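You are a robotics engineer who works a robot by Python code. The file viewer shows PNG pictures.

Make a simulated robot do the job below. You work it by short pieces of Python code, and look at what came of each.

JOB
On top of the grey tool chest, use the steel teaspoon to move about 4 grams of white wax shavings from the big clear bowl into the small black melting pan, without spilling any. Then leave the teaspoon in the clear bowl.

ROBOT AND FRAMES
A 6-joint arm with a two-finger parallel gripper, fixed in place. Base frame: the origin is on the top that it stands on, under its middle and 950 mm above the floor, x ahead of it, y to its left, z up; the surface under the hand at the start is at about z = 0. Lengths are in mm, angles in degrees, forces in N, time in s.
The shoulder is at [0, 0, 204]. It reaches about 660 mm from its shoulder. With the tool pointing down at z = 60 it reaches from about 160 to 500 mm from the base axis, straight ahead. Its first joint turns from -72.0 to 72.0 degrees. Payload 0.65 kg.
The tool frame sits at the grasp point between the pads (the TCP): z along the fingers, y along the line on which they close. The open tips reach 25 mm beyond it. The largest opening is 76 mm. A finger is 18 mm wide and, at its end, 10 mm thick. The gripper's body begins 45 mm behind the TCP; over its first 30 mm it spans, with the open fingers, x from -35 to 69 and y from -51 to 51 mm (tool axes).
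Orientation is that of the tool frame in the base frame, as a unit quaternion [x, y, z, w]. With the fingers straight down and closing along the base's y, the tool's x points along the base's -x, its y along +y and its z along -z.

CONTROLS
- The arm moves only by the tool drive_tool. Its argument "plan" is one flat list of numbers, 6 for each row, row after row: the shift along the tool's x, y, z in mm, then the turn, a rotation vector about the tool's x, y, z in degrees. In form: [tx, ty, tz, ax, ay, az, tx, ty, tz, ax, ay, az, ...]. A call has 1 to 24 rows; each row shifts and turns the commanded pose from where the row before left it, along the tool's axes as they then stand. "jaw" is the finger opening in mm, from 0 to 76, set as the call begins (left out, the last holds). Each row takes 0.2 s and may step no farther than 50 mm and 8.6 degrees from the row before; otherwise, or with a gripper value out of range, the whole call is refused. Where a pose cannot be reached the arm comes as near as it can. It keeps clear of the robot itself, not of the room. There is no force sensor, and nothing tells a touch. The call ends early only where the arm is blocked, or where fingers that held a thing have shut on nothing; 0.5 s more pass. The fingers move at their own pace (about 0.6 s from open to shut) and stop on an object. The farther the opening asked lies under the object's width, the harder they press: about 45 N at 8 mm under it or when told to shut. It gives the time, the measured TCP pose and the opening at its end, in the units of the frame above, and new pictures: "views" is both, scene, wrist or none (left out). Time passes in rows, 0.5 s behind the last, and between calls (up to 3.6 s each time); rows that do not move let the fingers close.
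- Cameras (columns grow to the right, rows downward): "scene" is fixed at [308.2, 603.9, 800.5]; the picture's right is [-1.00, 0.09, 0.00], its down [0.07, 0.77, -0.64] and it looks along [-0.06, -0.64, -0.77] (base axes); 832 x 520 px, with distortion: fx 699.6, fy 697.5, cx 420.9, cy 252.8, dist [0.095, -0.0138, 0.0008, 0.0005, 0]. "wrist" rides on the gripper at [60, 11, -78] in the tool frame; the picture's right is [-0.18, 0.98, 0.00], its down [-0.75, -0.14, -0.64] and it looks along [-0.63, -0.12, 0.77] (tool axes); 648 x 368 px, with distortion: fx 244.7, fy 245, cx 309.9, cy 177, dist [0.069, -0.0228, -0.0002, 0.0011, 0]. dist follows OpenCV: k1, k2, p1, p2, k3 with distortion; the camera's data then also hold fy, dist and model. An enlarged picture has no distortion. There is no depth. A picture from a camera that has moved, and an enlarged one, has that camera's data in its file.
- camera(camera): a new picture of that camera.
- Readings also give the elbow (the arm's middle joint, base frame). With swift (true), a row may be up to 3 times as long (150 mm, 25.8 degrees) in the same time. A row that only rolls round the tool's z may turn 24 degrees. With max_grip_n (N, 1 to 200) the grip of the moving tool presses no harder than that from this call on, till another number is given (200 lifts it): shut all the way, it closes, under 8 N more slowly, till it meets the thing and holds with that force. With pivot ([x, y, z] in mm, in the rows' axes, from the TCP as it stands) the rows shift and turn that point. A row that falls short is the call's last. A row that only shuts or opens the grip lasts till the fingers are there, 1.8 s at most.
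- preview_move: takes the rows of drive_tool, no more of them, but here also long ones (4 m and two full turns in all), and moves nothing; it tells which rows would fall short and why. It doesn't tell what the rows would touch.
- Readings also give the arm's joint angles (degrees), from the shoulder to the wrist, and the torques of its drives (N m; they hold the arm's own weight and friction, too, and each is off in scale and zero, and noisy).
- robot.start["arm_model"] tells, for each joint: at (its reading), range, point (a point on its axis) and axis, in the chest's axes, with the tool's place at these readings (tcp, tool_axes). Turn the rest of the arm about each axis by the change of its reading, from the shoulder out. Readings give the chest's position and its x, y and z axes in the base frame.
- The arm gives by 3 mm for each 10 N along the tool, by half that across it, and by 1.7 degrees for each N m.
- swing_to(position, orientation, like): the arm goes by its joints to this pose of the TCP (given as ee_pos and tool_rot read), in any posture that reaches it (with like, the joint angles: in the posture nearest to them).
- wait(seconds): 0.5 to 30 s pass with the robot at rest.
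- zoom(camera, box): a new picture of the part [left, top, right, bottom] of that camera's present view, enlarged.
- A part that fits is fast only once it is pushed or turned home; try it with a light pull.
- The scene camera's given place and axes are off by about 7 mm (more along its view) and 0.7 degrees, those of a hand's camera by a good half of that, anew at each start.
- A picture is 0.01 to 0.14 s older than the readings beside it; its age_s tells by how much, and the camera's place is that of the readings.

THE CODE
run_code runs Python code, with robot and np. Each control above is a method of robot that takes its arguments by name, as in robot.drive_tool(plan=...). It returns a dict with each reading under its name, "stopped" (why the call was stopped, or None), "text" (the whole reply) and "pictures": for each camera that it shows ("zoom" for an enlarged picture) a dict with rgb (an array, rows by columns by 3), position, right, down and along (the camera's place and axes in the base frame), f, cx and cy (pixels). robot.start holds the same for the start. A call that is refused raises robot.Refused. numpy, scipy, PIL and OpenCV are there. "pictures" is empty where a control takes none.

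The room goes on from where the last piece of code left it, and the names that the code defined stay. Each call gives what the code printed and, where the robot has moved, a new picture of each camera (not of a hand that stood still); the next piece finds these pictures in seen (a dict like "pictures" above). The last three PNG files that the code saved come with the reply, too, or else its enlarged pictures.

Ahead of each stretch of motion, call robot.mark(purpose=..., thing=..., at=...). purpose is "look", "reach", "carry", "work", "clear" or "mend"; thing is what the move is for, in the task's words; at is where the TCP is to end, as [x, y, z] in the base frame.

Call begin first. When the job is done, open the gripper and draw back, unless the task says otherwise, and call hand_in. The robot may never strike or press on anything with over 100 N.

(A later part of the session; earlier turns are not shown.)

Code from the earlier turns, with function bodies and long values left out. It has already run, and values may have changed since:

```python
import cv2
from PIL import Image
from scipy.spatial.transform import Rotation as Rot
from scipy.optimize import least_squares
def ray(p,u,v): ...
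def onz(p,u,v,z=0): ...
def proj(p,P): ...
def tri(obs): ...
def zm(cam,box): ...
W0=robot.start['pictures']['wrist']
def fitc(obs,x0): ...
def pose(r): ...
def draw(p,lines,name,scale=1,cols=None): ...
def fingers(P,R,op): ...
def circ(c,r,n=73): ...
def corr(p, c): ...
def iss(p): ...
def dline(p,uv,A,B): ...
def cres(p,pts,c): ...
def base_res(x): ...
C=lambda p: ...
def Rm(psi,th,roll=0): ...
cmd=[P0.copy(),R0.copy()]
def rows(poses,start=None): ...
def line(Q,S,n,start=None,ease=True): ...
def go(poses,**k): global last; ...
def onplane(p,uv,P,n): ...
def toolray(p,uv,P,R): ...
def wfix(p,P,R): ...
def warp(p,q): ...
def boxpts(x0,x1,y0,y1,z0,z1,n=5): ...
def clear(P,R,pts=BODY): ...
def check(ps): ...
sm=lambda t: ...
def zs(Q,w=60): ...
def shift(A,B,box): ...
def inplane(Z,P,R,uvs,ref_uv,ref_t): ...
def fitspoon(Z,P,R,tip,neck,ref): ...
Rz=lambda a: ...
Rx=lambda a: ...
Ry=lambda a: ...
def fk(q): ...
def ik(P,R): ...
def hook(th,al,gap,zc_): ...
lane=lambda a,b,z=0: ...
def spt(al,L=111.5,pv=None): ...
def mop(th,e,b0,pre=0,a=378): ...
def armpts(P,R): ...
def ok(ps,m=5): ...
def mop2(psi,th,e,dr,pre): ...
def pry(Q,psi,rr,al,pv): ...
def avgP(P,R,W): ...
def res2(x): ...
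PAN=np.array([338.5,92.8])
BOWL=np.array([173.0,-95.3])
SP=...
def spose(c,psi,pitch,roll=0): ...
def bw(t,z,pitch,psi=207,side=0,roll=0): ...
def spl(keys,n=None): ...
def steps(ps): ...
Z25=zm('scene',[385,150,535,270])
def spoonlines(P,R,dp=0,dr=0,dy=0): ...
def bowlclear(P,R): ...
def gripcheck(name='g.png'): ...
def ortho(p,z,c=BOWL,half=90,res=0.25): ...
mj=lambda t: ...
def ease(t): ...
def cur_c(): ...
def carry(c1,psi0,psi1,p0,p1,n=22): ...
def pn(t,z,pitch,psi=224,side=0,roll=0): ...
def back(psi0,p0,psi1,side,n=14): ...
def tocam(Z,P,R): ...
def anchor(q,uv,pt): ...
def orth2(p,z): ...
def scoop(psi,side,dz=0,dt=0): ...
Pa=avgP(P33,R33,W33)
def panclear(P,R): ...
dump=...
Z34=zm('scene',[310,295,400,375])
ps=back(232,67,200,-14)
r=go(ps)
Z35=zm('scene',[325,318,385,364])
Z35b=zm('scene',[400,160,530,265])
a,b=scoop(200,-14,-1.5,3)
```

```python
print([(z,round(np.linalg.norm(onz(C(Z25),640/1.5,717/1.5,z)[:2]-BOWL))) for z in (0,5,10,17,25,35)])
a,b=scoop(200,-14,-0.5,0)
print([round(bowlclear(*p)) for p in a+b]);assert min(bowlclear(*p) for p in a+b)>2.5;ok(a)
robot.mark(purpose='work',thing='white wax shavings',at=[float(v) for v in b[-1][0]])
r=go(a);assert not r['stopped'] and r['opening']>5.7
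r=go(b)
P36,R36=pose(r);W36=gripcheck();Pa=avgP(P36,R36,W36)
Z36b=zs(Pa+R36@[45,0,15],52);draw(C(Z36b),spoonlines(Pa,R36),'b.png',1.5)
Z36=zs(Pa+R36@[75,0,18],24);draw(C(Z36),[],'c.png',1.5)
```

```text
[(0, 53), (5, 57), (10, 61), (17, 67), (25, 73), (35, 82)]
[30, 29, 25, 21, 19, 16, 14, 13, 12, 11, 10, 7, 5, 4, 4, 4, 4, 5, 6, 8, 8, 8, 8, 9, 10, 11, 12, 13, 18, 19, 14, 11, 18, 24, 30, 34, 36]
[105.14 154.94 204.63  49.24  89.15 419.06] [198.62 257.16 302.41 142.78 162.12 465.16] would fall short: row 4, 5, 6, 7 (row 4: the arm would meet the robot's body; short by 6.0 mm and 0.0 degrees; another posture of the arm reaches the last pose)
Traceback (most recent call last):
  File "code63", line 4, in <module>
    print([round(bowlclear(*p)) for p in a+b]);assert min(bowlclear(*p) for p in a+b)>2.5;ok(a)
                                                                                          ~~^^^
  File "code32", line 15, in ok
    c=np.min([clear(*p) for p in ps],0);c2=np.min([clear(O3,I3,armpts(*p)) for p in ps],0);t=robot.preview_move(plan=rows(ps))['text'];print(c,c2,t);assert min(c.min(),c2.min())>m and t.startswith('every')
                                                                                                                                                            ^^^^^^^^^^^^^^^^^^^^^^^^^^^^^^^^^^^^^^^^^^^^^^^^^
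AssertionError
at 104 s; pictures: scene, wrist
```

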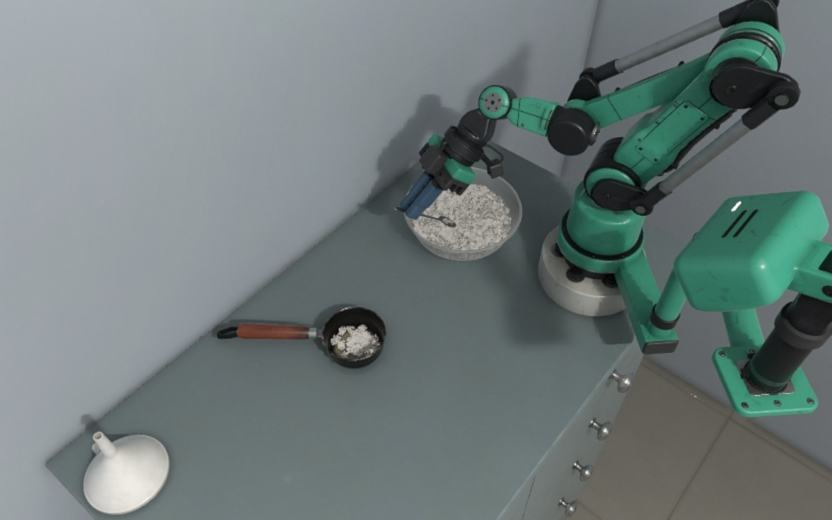

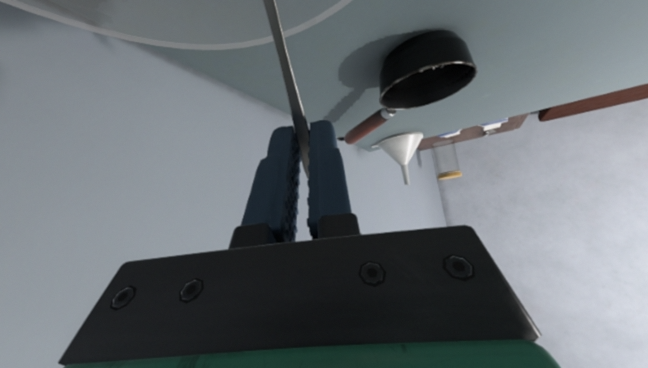

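```python
keys=[[0,-32,58,40],[2,-25,45,36],[6,-6,32,32],[10,14,25.5,27],[13,28,24,21],[16,36,25.5,15],[20,38,34,7],[24,37,46,4]]
a=[bw(*k,200,-14) for k in spl(keys)]
print([round(bowlclear(*p)) for p in a+b]);assert min(bowlclear(*p) for p in a+b)>2.5;ok(a)
robot.mark(purpose='work',thing='white wax shavings',at=[float(v) for v in b[-1][0]])
r=go(a);assert not r['stopped'] and r['opening']>5.7
r=go(b)
P36,R36=pose(r);W36=gripcheck();Pa=avgP(P36,R36,W36)
Z36b=zs(Pa+R36@[45,0,15],52);draw(C(Z36b),spoonlines(Pa,R36),'b.png',1.5)
Z36=zs(Pa+R36@[75,0,18],24);draw(C(Z36),[],'c.png',1.5)
```

```text
[26, 22, 19, 16, 15, 16, 14, 13, 12, 11, 11, 8, 6, 5, 4, 4, 4, 5, 6, 7, 7, 7, 8, 9, 10, 11, 12, 13, 18, 19, 14, 11, 18, 24, 30, 34, 36]
[105.06 154.1  204.29  49.15  86.34 414.22] [199.67 255.88 301.72 142.68 162.12 465.16] every row is in reach
t 109.5 stopped None P [207.2 -68.1  74.5] err [2.36 1.02 1.1 ] [-0.05 -0.01 -0.05] open 6.3 q [21.1, -1.8, 0.0, 145.7, 3.4, 86.2, -41.2] tau [-0.1, -2.55, -0.02, -2.56, 0.01, 0.02, -0.04]
t 112.4 stopped None P [221.9 -62.3 117.7] err [-0.26  0.52 -1.01] [ 0.12 -0.35 -0.06] open 6.3 q [17.1, -11.6, 0.0, 125.3, 2.0, 87.4, -37.2] tau [-0.05, -2.93, 0.05, -3.57, -0.02, -0.02, -0.06]
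at 112 s; pictures: scene, wrist, g.png, b.png, c.png
```

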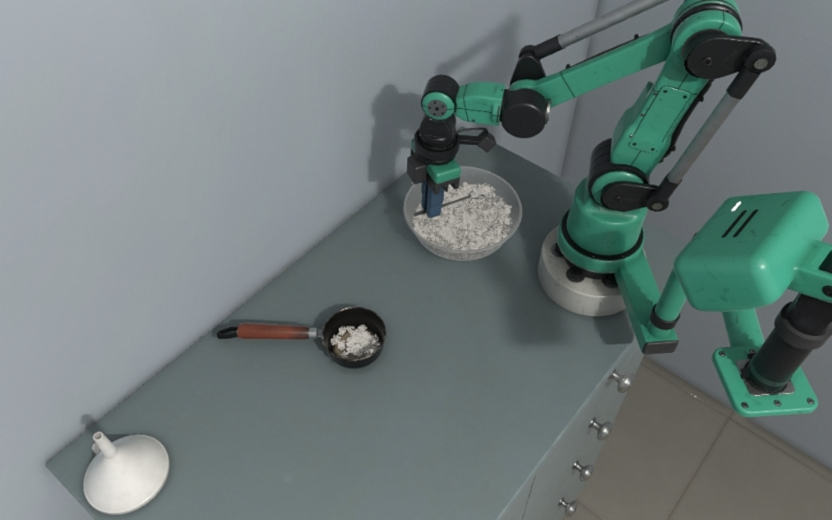

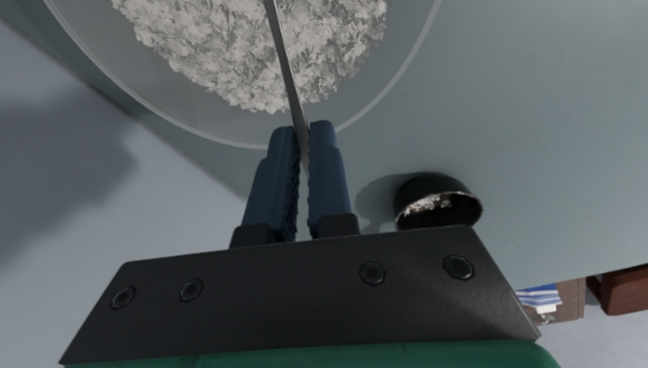

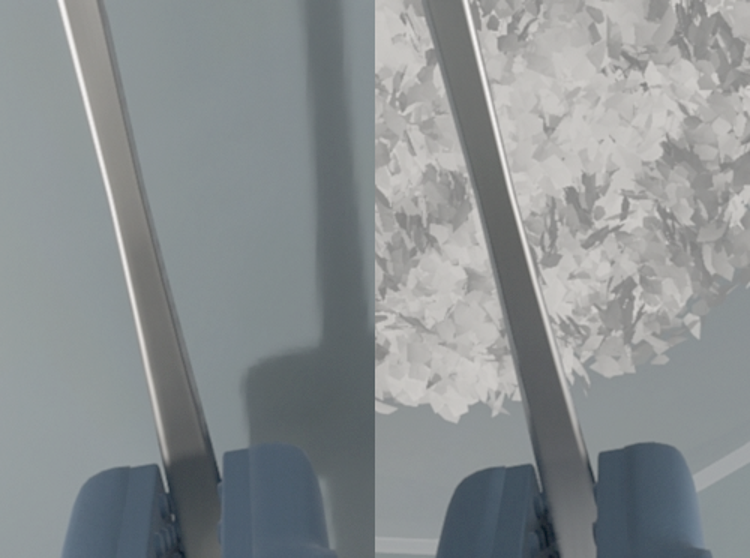

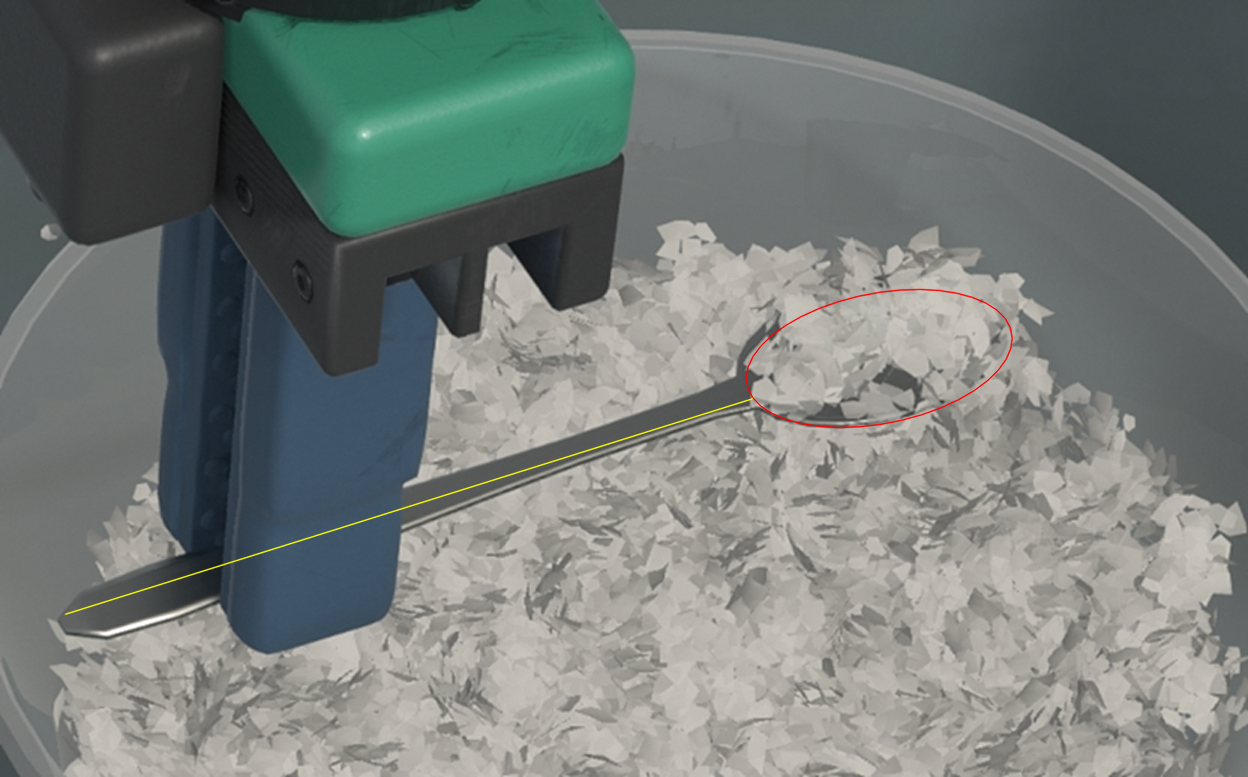

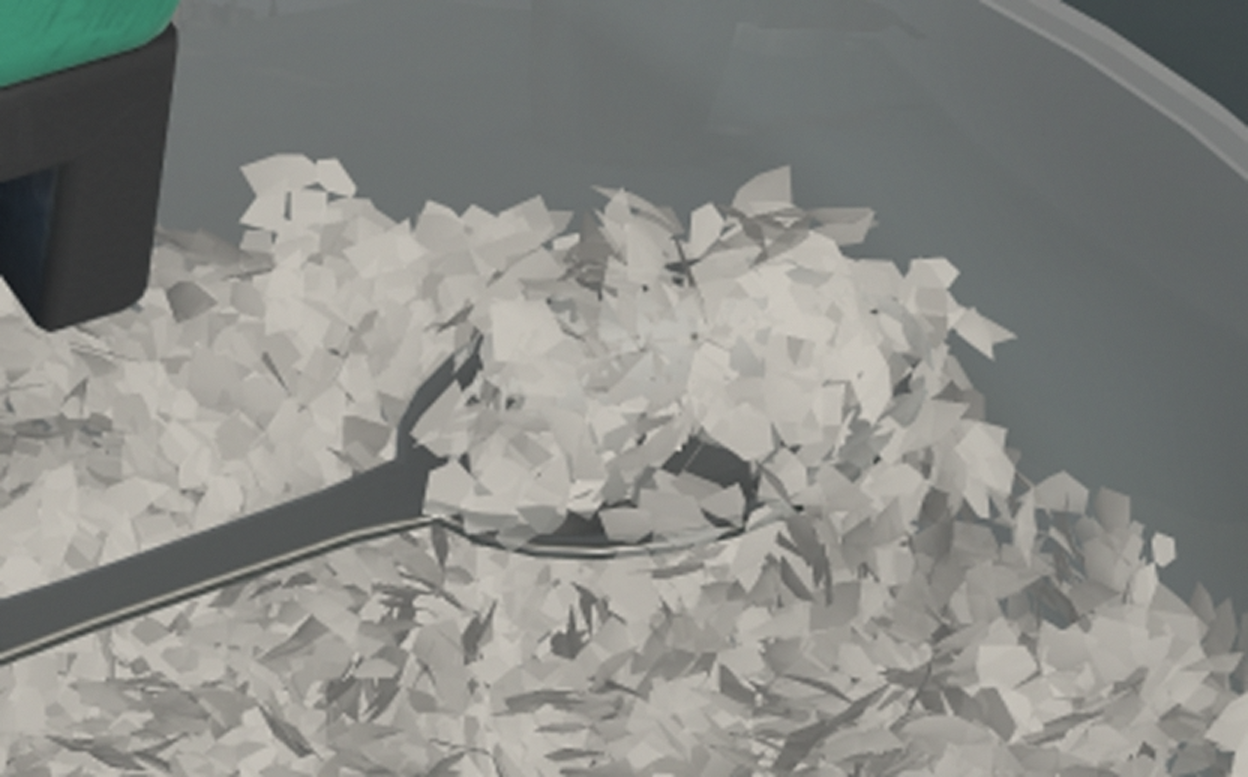

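```python
W36p=zm('wrist',[385,165,490,235])
ps=carry([*PAN,52],200,224,2,2)
c=np.min([clear(*p,SP) for p in ps],0);print(c);assert c.min()>7;ok(ps)
robot.mark(purpose='carry',thing='white wax shavings',at=[float(v) for v in ps[-1][0]])
r=go(ps)
P37,R37=pose(r);W37=zm('wrist',[240,0,360,150]);Pa=avgP(P37,R37,W37)
Z37=zs(Pa+R37@[75,0,18],30);draw(C(Z37),spoonlines(Pa,R37),'c.png',1.5)
Zt=zm('scene',[310,220,530,380]);draw(Zt,[],'b.png')
draw(W36p,[],'a.png',2)
```

```text
[ 45.61   9.61  26.86  24.84 118.61 154.71]
[120.7   85.92  82.56 102.    81.8  142.36] [215.63 179.63 185.69 189.33 148.15 213.33] every row is in reach
t 117.2 stopped None P [394.7 145.8  78.4] err [ 1.06 -0.42  1.69] [ 0.01 -0.08 -0.05] open 6.3 q [-19.9, 44.8, 0.0, 120.9, 1.3, 87.1, -24.1] tau [-0.67, -8.57, -0.02, -3.48, -0.04, -0.06, 0.02]
at 117 s; pictures: scene, wrist, c.png, b.png, a.png
```

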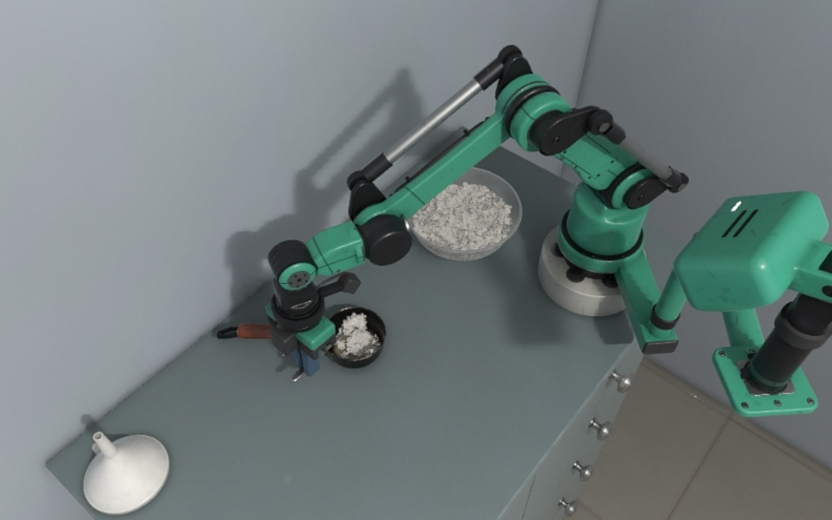

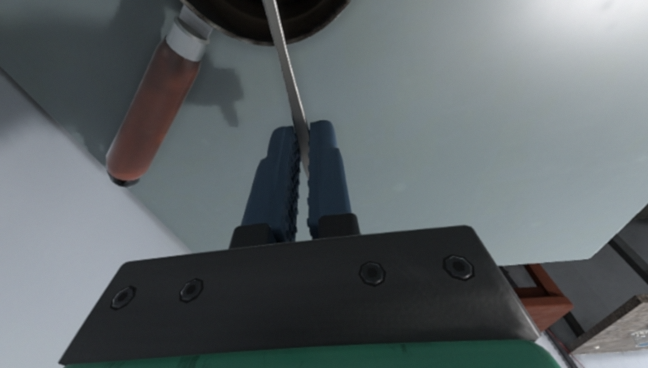

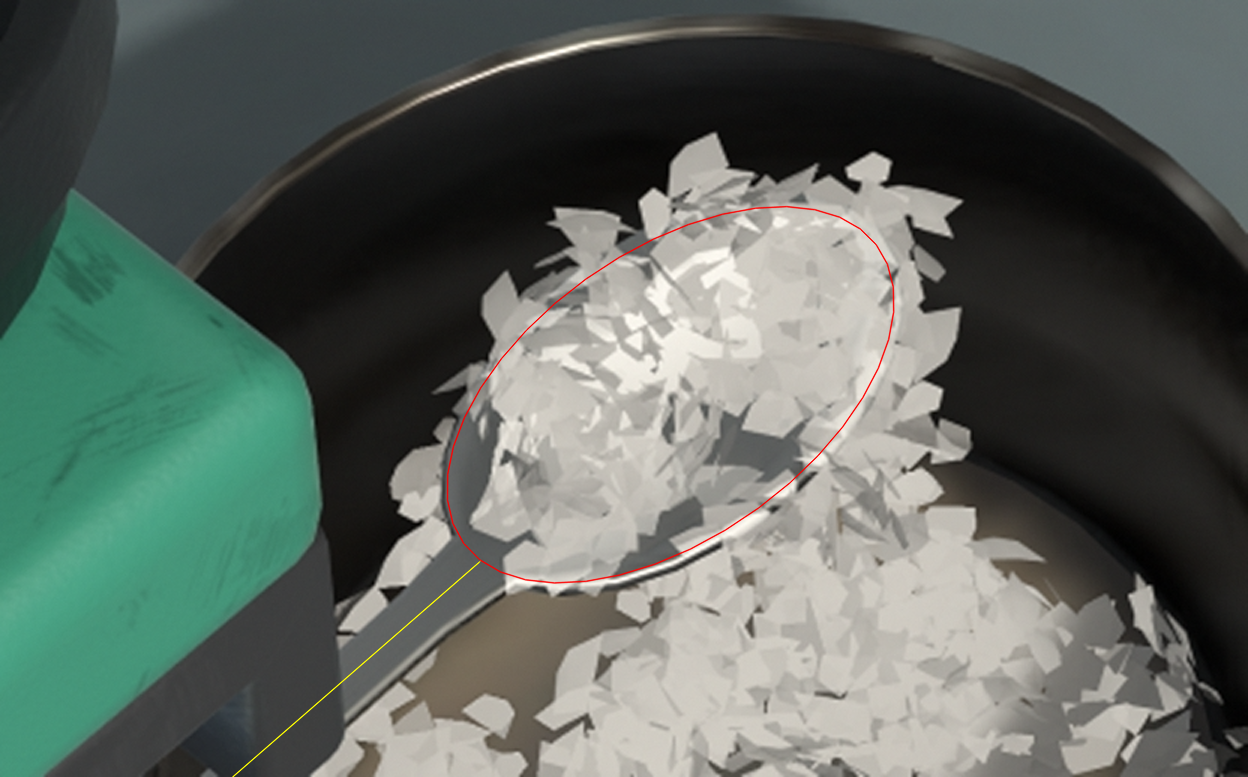

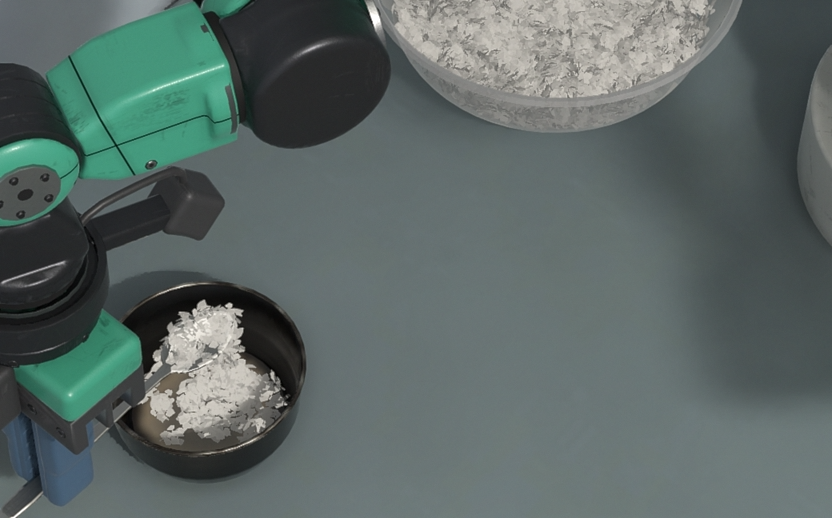

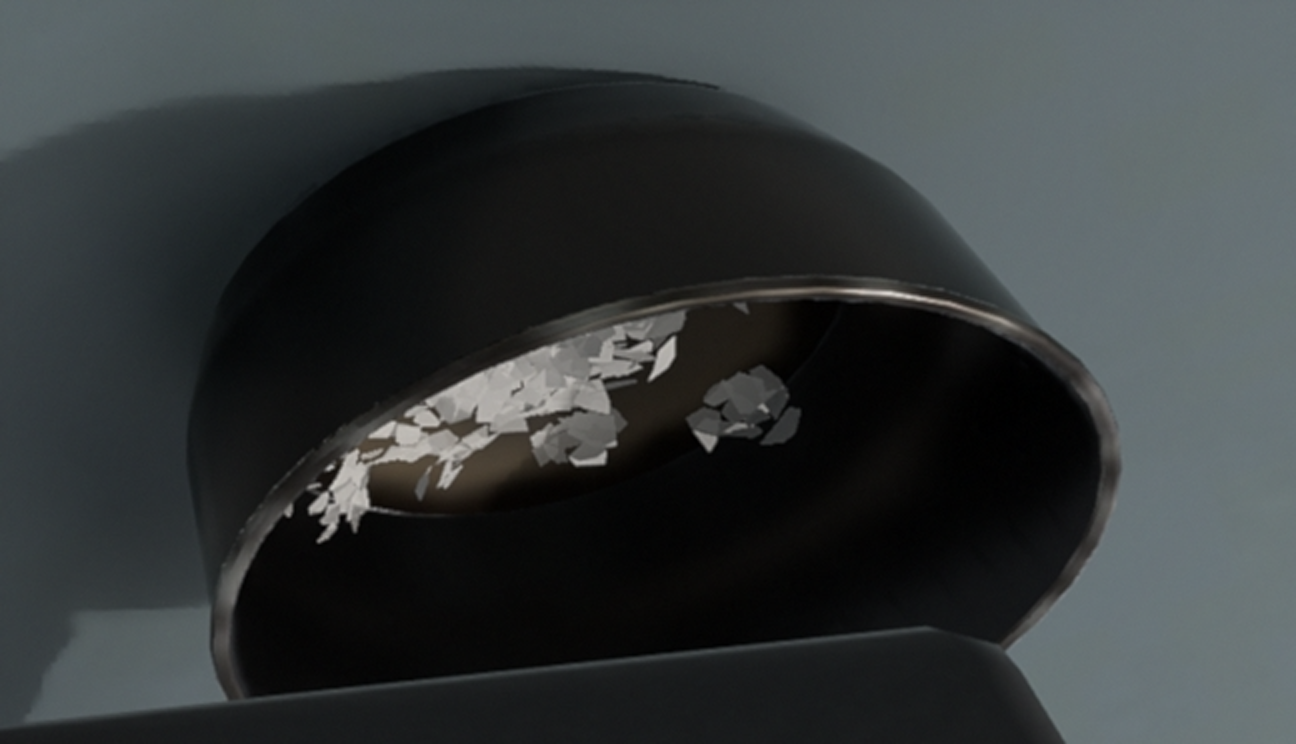

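```python
dump=[pn(*a) for a in spl([[0,0,52,2,224,0],[3,-6,43,13,225,1],[7,-19,35,37,228,4],[11,-22,34,61,232,5],[14,-20,38,73,235,5]])]
print([round(panclear(*p)) for p in dump]);assert min(panclear(*p) for p in dump)>5
print(ik(*dump[-1]))
ok(dump)
robot.mark(purpose='work',thing='white wax shavings',at=[float(v) for v in dump[-1][0]])
r=go(dump)
Z38=zm('scene',[325,318,385,364]);draw(Z38,[],'c.png',2)
A=anchor(tocam(Z36,P36,R36),(436,521),(62,3,22));B=anchor(tocam(Z37,P37,R37),(511,583),(62,3,22))
for a_,b_ in [((789,167),(715,134)),((874,210),(818,165)),((712,205),(655,189)),((593,187),(553,209)),((1015,336),(961,201)),((947,259),(876,153)),((760,458),(784,434)),((412,441),(471,521))]:
    print(a_,*tri([(A,a_[0]/1.5,a_[1]/1.5),(B,b_[0]/1.5,b_[1]/1.5)]))
Image.fromarray(np.hstack([orth2(A,21.5),orth2(B,21.5)])).save('a.png')
```

```text
[14, 13, 13, 12, 11, 10, 10, 10, 12, 12, 11, 11, 12, 14]
[  5.25  38.   168.36  71.72  61.51 -81.05]
[ 70.44  50.52  81.97  67.18  95.91 144.57] [137.87 149.86 185.12  77.94 139.24 220.99] every row is in reach
t 120.3 stopped None P [356.2 109.  121.1] err [2.3  2.38 2.13] [0.36 1.73 0.01] open 6.3 q [4.4, 36.7, 0.0, 166.3, 69.5, 60.7, -79.7] tau [-0.35, -5.49, 0.04, -2.15, 0.5, -0.05, -0.04]
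(789, 167) [89.02 -5.25  9.68] [0.019842368039810394, 0.019842368039782912]
(874, 210) [89.7   3.17  6.05] [0.031247666950200058, 0.031247666950228542]
(712, 205) [84.86 -6.58 12.52] [0.03958377673197426, 0.039583776731921566]
(593, 187) [78.45 -9.53 11.24] [0.37481510375120797, 0.37481510375118554]
(1015, 336) [100.49   4.83  18.89] [0.014917578220838347, 0.014917578220845438]
(947, 259) [98.22 -0.33 16.23] [0.005240058522040873, 0.005240058522031411]
(760, 458) [78.77 10.8  15.93] [0.27983012466875035, 0.2798301246688052]
(412, 441) [61.5   0.08 17.78] [0.12881494124793563, 0.1288149412479161]
at 120 s; pictures: scene, wrist, c.png, a.png
```

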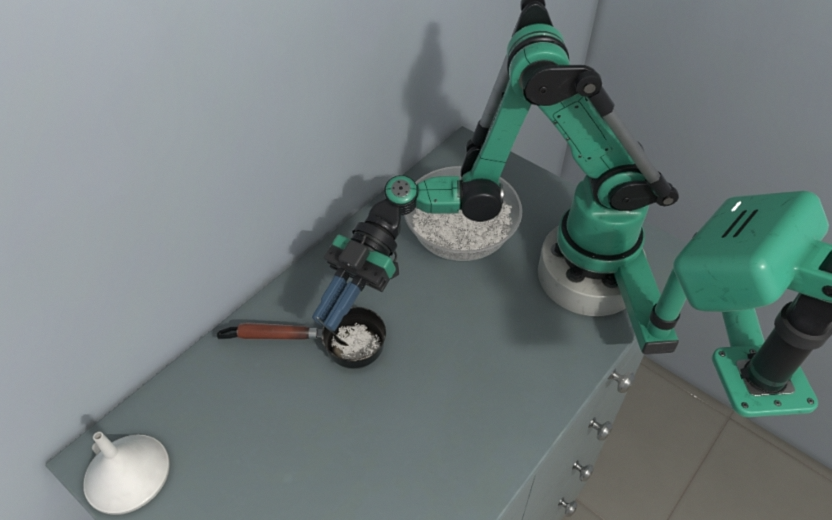

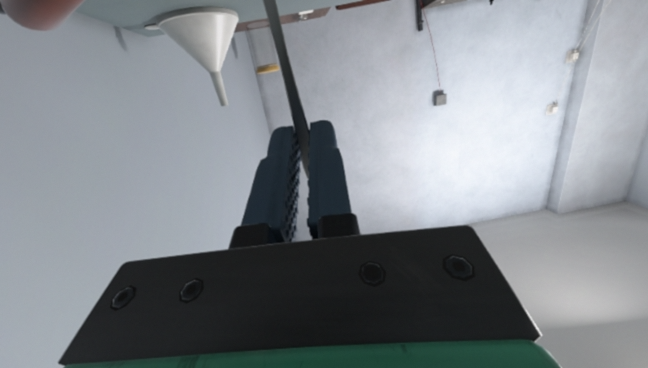

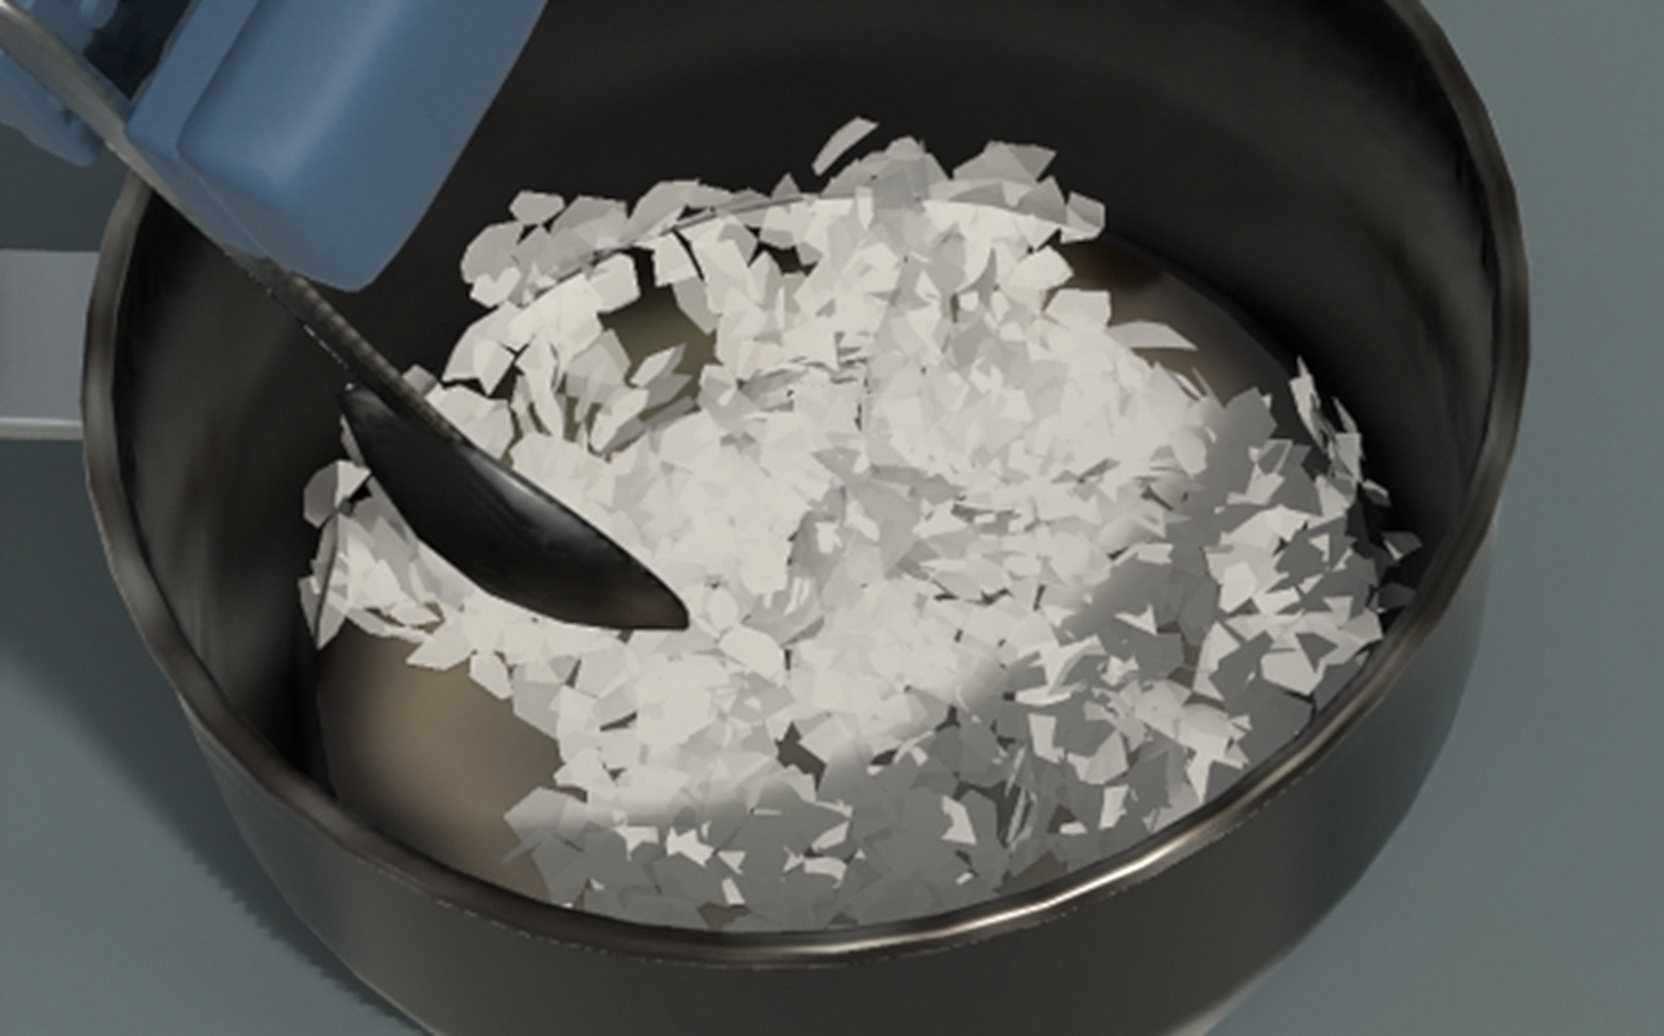

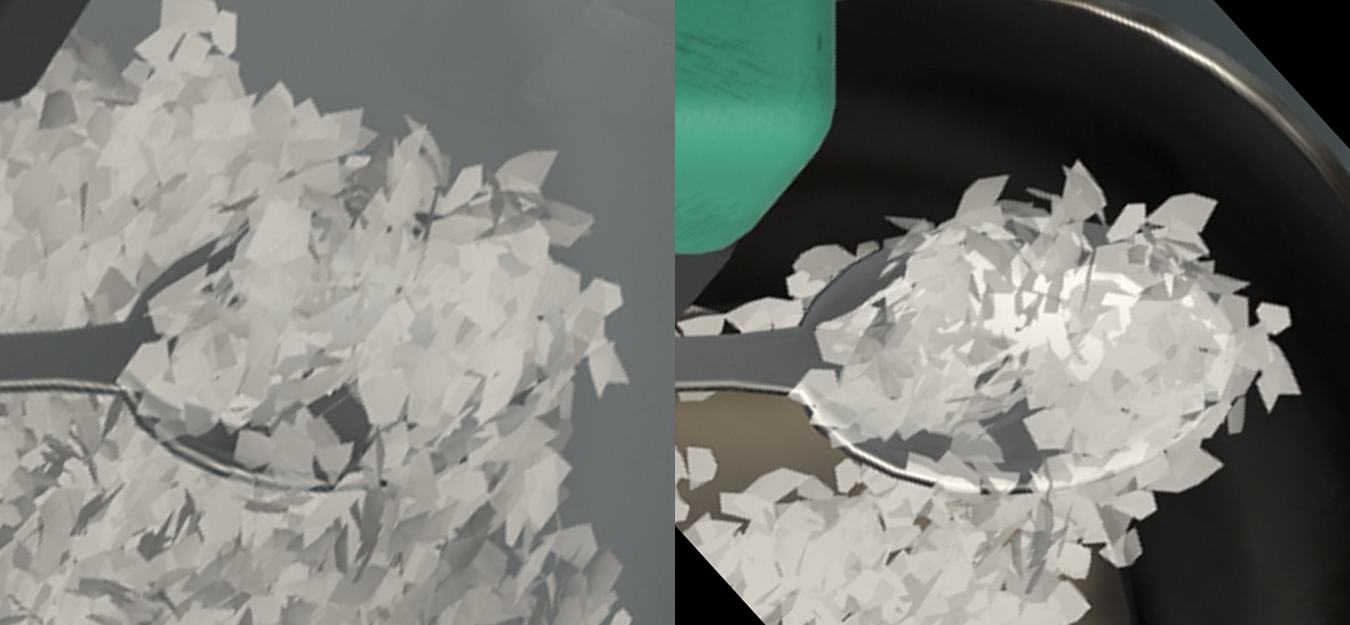

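```python
c0=cur_c();print(c0)
keys=[[0,*c0,235,73],[3,348,98,64,232,60],[7,320,68,88,222,34],[11,276,22,96,211,12],[13,260,4,96,210,11],[17,205,-58,88,210,16],[21,160,-102,62,210,20]]
K=spl(keys);path=[spose(k[:3],k[3],k[4]) for k in K]
print(steps(path));print([round(panclear(*p)) for p in path],[round(bowlclear(*p)) for p in path])
for i in (10,12): print(proj(wfix(W0,*path[i]),[[*PAN,5],[PAN[0]+30,PAN[1],5],[PAN[0]-30,PAN[1],5]]))
ok(path)
robot.mark(purpose='carry',thing='steel teaspoon',at=[float(v) for v in path[-1][0]])
def wpan():
    w=robot.camera(camera='wrist')['pictures']['wrist'];uv=proj(C(w),[*PAN,12])[0]
    return zm('wrist',[uv[0]-55,max(0,uv[1]-48),uv[0]+55,uv[1]+48])
r=go(path[:11]);Pa1,Ra1=pose(r);V1=wpan()
r=go(path[11:13]);Pa2,Ra2=pose(r);V2=wpan()
Z39=zm('scene',[325,318,385,364])
draw(V1,[],'a.png',2);draw(V2,[],'b.png',2);draw(Z39,[],'c.png',1.5)
```

```text
[354.07 106.32  38.  ]
(array([10.,  8.,  7.,  5.,  3.,  4.,  6.,  9., 13., 15., 14., 12., 12., 18., 23., 24., 21., 18., 18., 17., 16.]), array([3.8, 4.5, 5.1, 6.1, 7.2, 7.5, 7. , 7.3, 7.7, 6.4, 3.3, 1. , 0.4, 0.6, 1.4, 1.6, 1.4, 1.1, 1. , 1. , 0.9]))
[19, 27, 35, 38, 35, 37, 42, 50, 56, 65, 69, 71, 72, 76, 82, 94, 105, 115, 125, 135, 144] [176, 170, 163, 155, 143, 130, 118, 103, 87, 72, 60, 50, 42, 32, 28, 30, 35, 38, 38, 36, 34]
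[[341.2   47.18]
 [325.14  82.32]
 [362.01   1.55]]
[[354.76  75.82]
 [339.12 105.72]
 [374.57  37.94]]
[ 86.75  63.28  95.52  78.96  82.51 225.17] [157.44 161.55 202.73  97.44 141.09 320.85] every row is in reach
t 123.3 stopped None P [339.8  60.8 134.8] err [2.76 2.25 0.98] [0.64 1.38 0.29] open 6.3 q [-8.4, 11.7, 0.0, 120.5, 3.9, 79.0, -22.6] tau [-0.13, -5.09, 0.01, -3.59, 0.02, -0.12, -0.06]
t 124.1 stopped None P [322.9  42.8 134.1] err [0.65 3.   1.54] [ 0.82  1.41 -0.  ] open 6.3 q [-5.7, 7.7, 0.0, 121.5, 3.7, 80.1, -24.5] tau [-0.73, -4.64, 0.05, -3.86, -0.1, -0.08, 0.01]
at 124 s; pictures: scene, wrist, a.png, b.png, c.png
```

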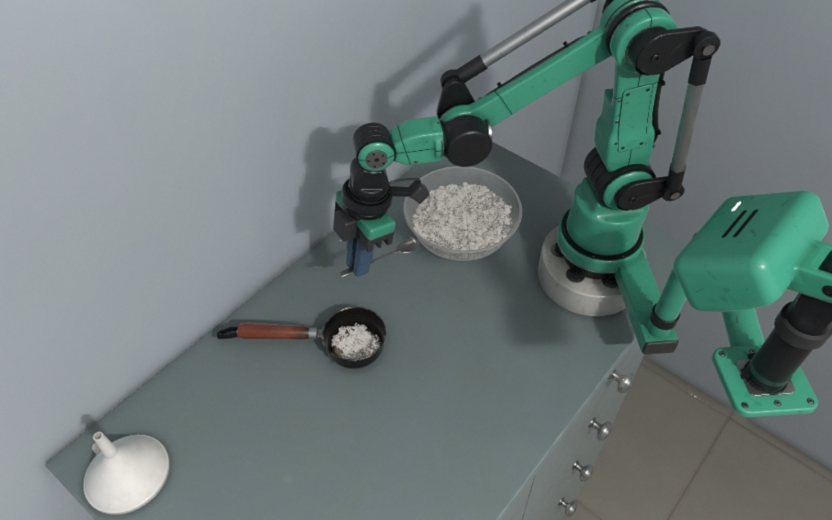

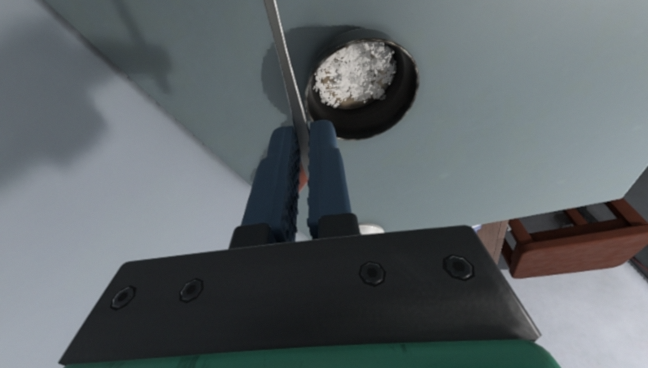

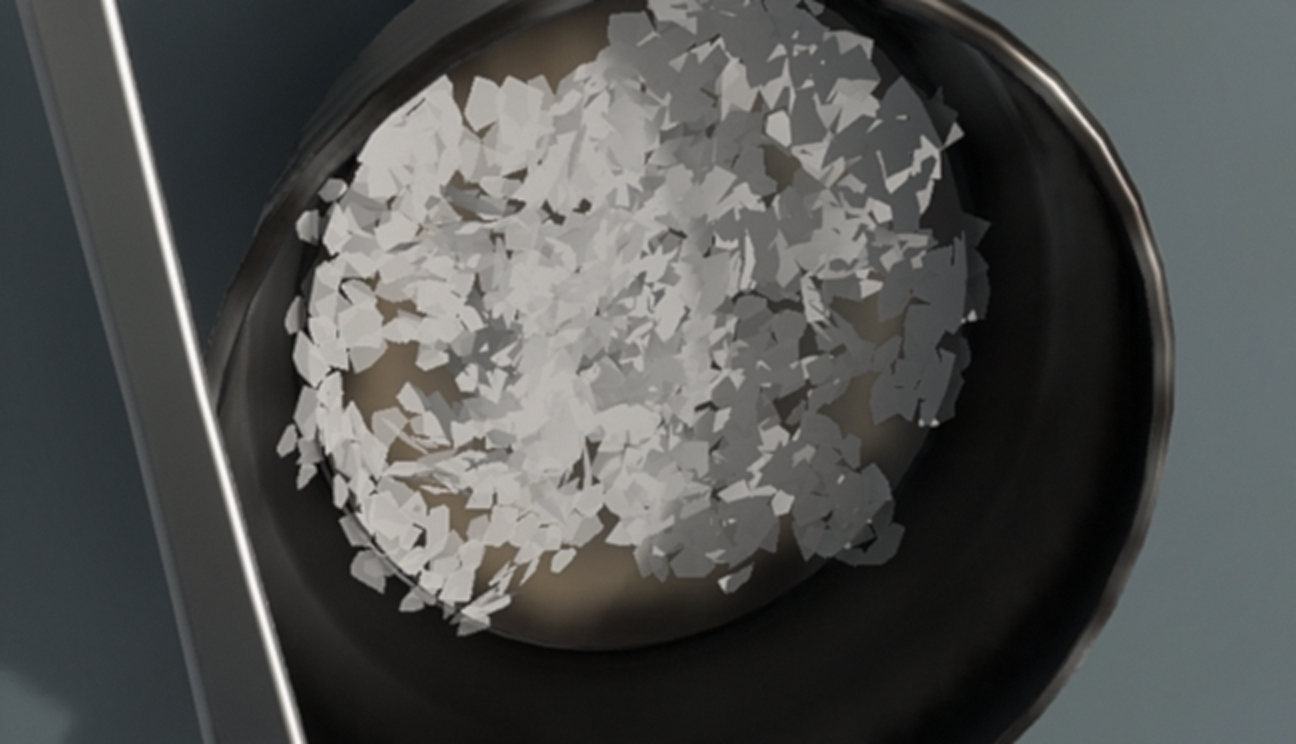

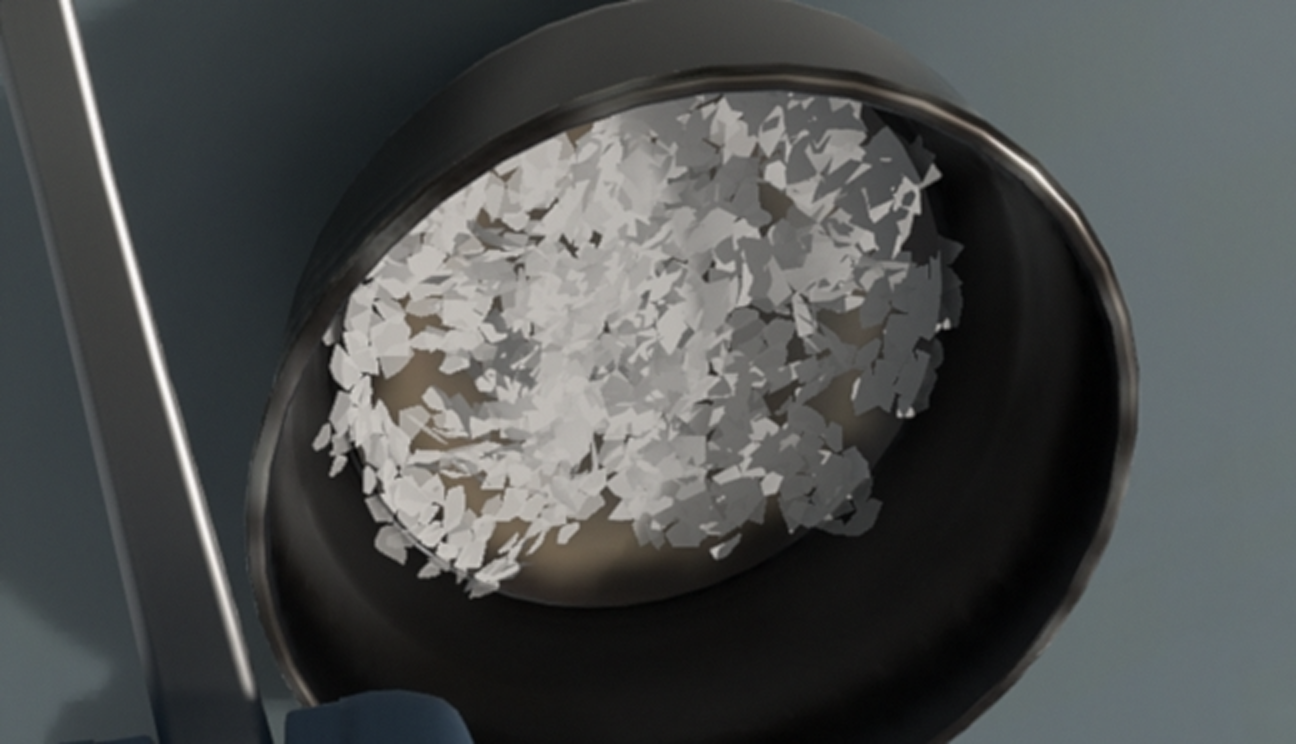

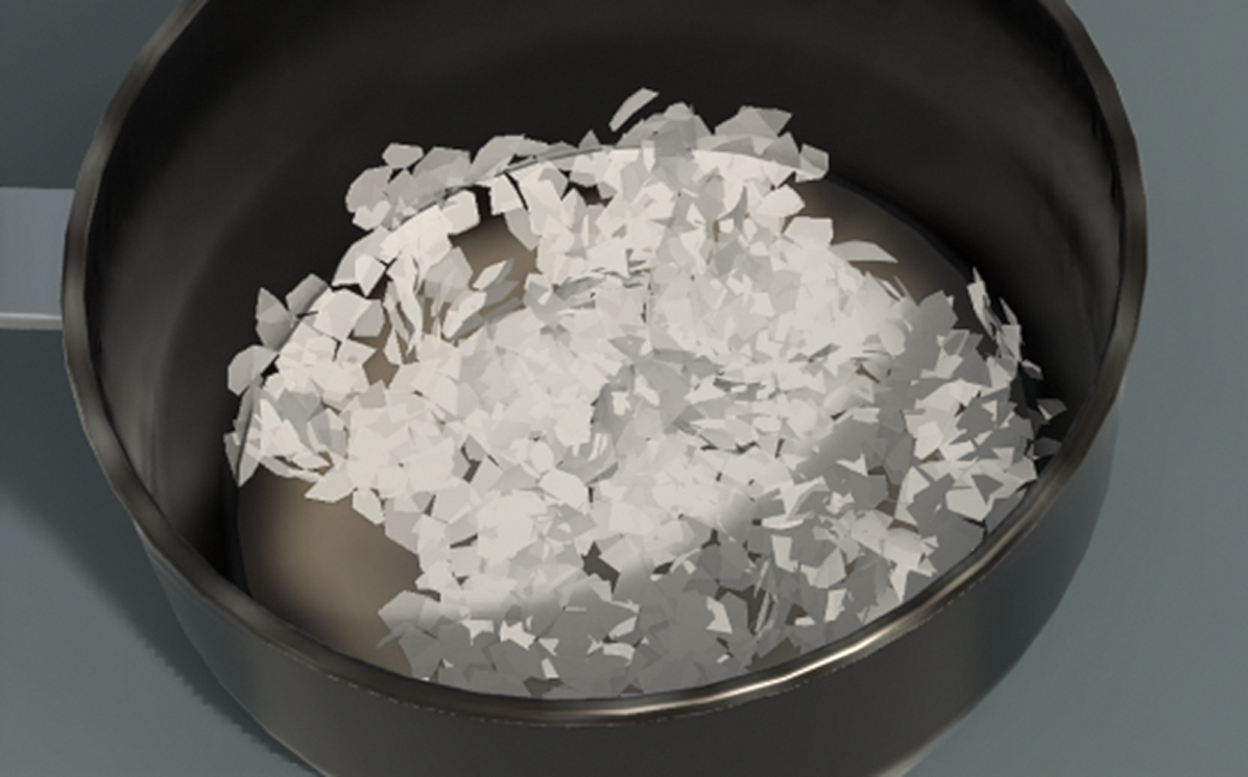

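```python
cmd[1]=cmd[1]@Rot.from_rotvec(np.radians([0.7,1.55,0.2])).as_matrix();cmd[0]=cmd[0]+[0.9,1.8,0.6]
Z40=zs(Pa2+Ra2@[75,0,18],24);draw(C(Z40),spoonlines(Pa2,Ra2),'c.png')
res=0.15;half=42
def og(p,z): return cv2.cvtColor(ortho(p,z,c=PAN,half=half,res=res),cv2.COLOR_RGB2GRAY).astype(np.float32)
p1,p2=C(V1),C(V2)
# tie both views to the pan's rim and floor circles
rim1=[(1173,370),(1160,260),(1120,155),(1050,62),(980,8),(1160,500),(1120,605),(1080,672),(1025,740),(222,305),(275,195),(345,92),(430,15)]
fl1=[(520,640),(600,650),(700,636),(790,594),(910,470),(950,170),(470,58),(540,16)]
rim2=[(1139,390),(1120,280),(1070,195),(1000,127),(900,78),(780,63),(660,75),(540,118),(420,195),(330,290),(270,400),(247,510),(258,620),(1120,505),(1080,600),(1015,685)]
fl2=[(520,598),(590,606),(680,594),(770,562),(890,445),(928,220)]
def adj(p,rim,fl):
    f=lambda x:np.r_[cres(corr(p,np.r_[x,0,0,0]),np.array(rim)/2,np.r_[PAN,34.4,41.1]),cres(corr(p,np.r_[x,0,0,0]),np.array(fl)/2,np.r_[PAN,zf,rf])]
    s=least_squares(f,np.zeros(3));return corr(p,np.r_[s.x,0,0,0]),s
best=None
for zf in (1,2,3,4,5):
    for rf in (30,30.5,31,31.5):
        a_,s1=adj(p1,rim1,fl1);b_,s2=adj(p2,rim2,fl2)
        if best is None or s1.cost+s2.cost<best[0]: best=(s1.cost+s2.cost,zf,rf,a_,b_,s1.x,s2.x)
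_,zf,rf,p1,p2,x1,x2=best;print(best[:3],x1,x2)
zz=np.arange(-6,26,.5);sc=[]
for z in zz:
    a,b=og(p1,z),og(p2,z)
    a,b=[cv2.GaussianBlur(k,(0,0),.8)-cv2.GaussianBlur(k,(0,0),4) for k in (a,b)]
    G_=lambda k:cv2.GaussianBlur(k,(0,0),7)
    sc.append(G_(a*b)/np.sqrt(G_(a*a)*G_(b*b)+1))
sc=np.array(sc);H=zz[sc.argmax(0)]-zf;q_=sc.max(0)
g=np.arange(-half,half,res);rr=np.hypot(*np.meshgrid(g,g));im=ortho(p1,zf+4,c=PAN,half=half,res=res)
white=(im.astype(int)[...,0]-im[...,2]<14)&(im[...,2]>48)&(rr<33)
m=white&(q_>0.6);print('area',white.sum()*res**2,'valid',m.sum()/white.sum(),'h pct',np.percentile(H[m],[5,25,50,75,95]),H[m].mean())
col=cv2.applyColorMap(np.clip(H/16*255,0,255).astype(np.uint8),cv2.COLORMAP_JET)[...,::-1]*(m[...,None])
Image.fromarray(np.hstack([im,col.astype(np.uint8)])).save('a.png')
```

```text
(np.float64(2.6611936854856237), 4, 30) [ 1.51 -3.74  2.15] [ 0.96 -4.04  2.46]
area 2353.545 valid 0.3834821513928988 h pct [-3.  -1.   0.   1.5  3. ] 0.16209208984618453
at 124 s; pictures: c.png, a.png
```

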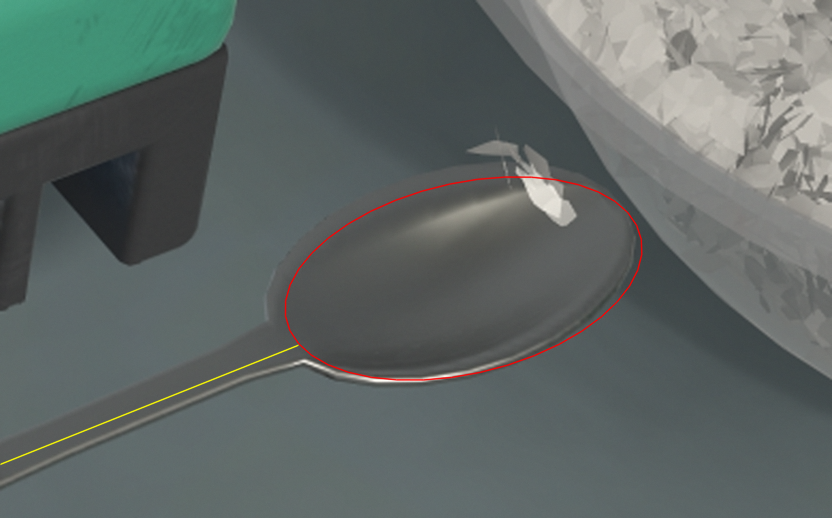

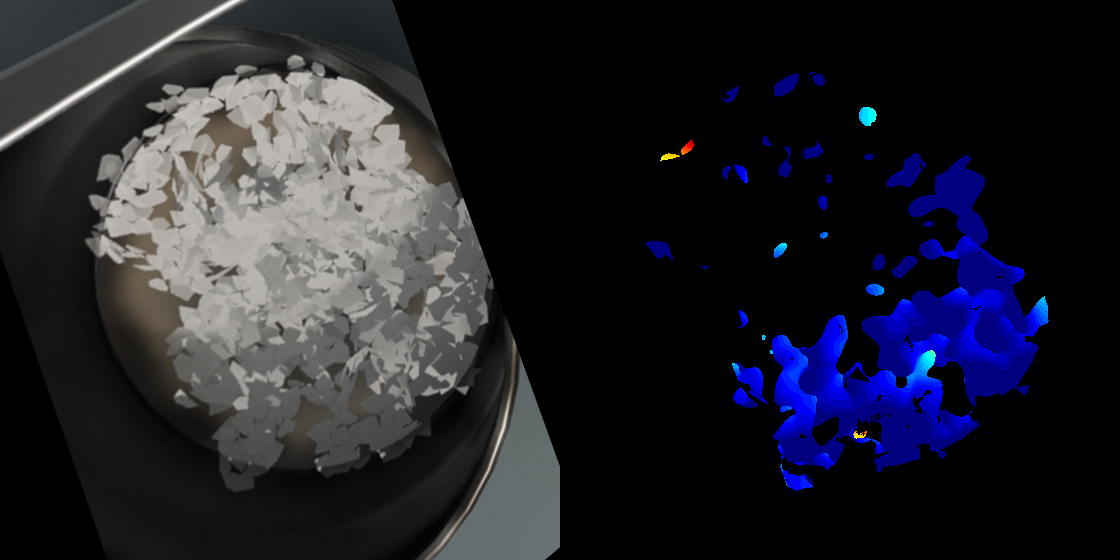

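```python
z0=zf+4
a,b=[og(p,z0).astype(np.uint8) for p in (p1,p2)]
b=np.clip(b*(a[white].mean()/b[white].mean())**0,0,255).astype(np.uint8)
pts=cv2.goodFeaturesToTrack(a,900,0.01,4,mask=((rr<35)&(a>0)).astype(np.uint8),blockSize=5)
nx,st,er=cv2.calcOpticalFlowPyrLK(a,b,pts,None,winSize=(13,13),maxLevel=2)
bk,st2,_=cv2.calcOpticalFlowPyrLK(b,a,nx,None,winSize=(13,13),maxLevel=2)
gd=(st[:,0]>0)&(np.linalg.norm(bk-pts,axis=2)[:,0]<0.3)&(er[:,0]<9)
pts,nx=pts[gd,0],nx[gd,0];print(len(pts))
w3=lambda q:np.stack([PAN[0]-(q[:,0]*res-half),PAN[1]+(q[:,1]*res-half),np.full(len(q),z0)],1)
u1,u2=proj(p1,w3(pts)),proj(p2,w3(nx))
def rays(p,u):
    d=p['along']+((u[:,:1]-p['cx'])/p['f'])*p['right']+((u[:,1:]-p['cy'])/p['f'])*p['down'];return d/np.linalg.norm(d,axis=1,keepdims=True)
def tri2(pa,pb,ua,ub):
    d1,d2=rays(pa,ua),rays(pb,ub);B=pb['position']-pa['position'];n=np.cross(d1,d2);nn_=np.linalg.norm(n,axis=1)
    t=(np.cross(B,d2)*n).sum(1)/nn_**2;return pa['position']+d1*t[:,None],(n@B)/nn_
# floor edge: radial position of the thin light line, subpixel
def edgepts(p,angs,r0,z,lo,hi,mode):
    g_=cv2.GaussianBlur(p['rgb'].astype(np.float32).mean(2),(0,0),.6);out=[];rs=np.arange(r0+lo,r0+hi,.02)
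    for an in angs:
        pr=0
        for da in np.linspace(-2.5,2.5,11):
            t=np.radians(an+da);uv=proj(p,np.stack([PAN[0]+rs*np.cos(t),PAN[1]+rs*np.sin(t),0*rs+z],1)).astype(np.float32)
            pr=pr+cv2.remap(g_,uv[None,:,0],uv[None,:,1],cv2.INTER_CUBIC)[0]
        from scipy.ndimage import gaussian_filter1d as gf
        k=gf(pr,6,order=1).argmin();t=np.radians(an);out.append(proj(p,[PAN[0]+rs[k]*np.cos(t),PAN[1]+rs[k]*np.sin(t),z])[0])
    return np.array(out)
angs=np.arange(-2,52,6)
e1,e2=edgepts(p1,angs,rf,zf,-1,1.5,0),edgepts(p2,angs,rf,zf,-1,1.5,0)
print(np.array(cres(p1,e1,np.r_[PAN,zf,rf])),np.array(cres(p2,e2,np.r_[PAN,zf,rf])))
def f(x):
    pb=corr(p2,x);Q,e=tri2(p1,pb,u1,u2)
    return np.r_[e/0.04,x[:3]/0.8,x[3:]/0.2,(np.array(cres(p1,e1,np.r_[PAN,zf,rf]))-np.array(cres(pb,e2,np.r_[PAN,zf,rf])))/0.05]
s=least_squares(f,np.zeros(6),loss='soft_l1');print(s.x,np.median(abs(s.fun[:len(u1)])))
p2b=corr(p2,s.x);Q,e=tri2(p1,p2b,u1,u2);g2=abs(e)<0.08;print(np.percentile(Q[g2,2]-zf,[5,25,50,75,95]))
sc=[]
for z in zz:
    a_,b_=og(p1,z),og(p2b,z)
    a_,b_=[cv2.GaussianBlur(k,(0,0),.8)-cv2.GaussianBlur(k,(0,0),4) for k in (a_,b_)]
    sc.append(G_(a_*b_)/np.sqrt(G_(a_*a_)*G_(b_*b_)+1))
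sc=np.array(sc);H=zz[sc.argmax(0)]-zf;q_=sc.max(0)
m=white&(q_>0.6);print('area',white.sum()*res**2,'valid',m.sum()/white.sum(),'h pct',np.percentile(H[m],[5,25,50,75,95]),H[m].mean())
col=cv2.applyColorMap(np.clip(H/12*255,0,255).astype(np.uint8),cv2.COLORMAP_JET)[...,::-1]*(m[...,None])
Image.fromarray(np.hstack([im,col.astype(np.uint8)])).save('a.png')
```

```text
418
[ 0.02 -0.08 -0.14 -0.21 -0.31 -0.47 -0.53 -0.55 -0.51] [ 0.31  0.15 -0.01 -0.15 -0.27 -0.43 -0.47 -0.53 -0.55]
[ 1.7  -0.71  2.13 -0.05 -0.12 -0.29] 0.9713420483210211
[0.7  1.64 2.64 3.88 6.51]
area 2353.545 valid 0.8484541404562054 h pct [1.  2.5 3.5 5.  8. ] 3.880343661971831
at 124 s; pictures: a.png
```

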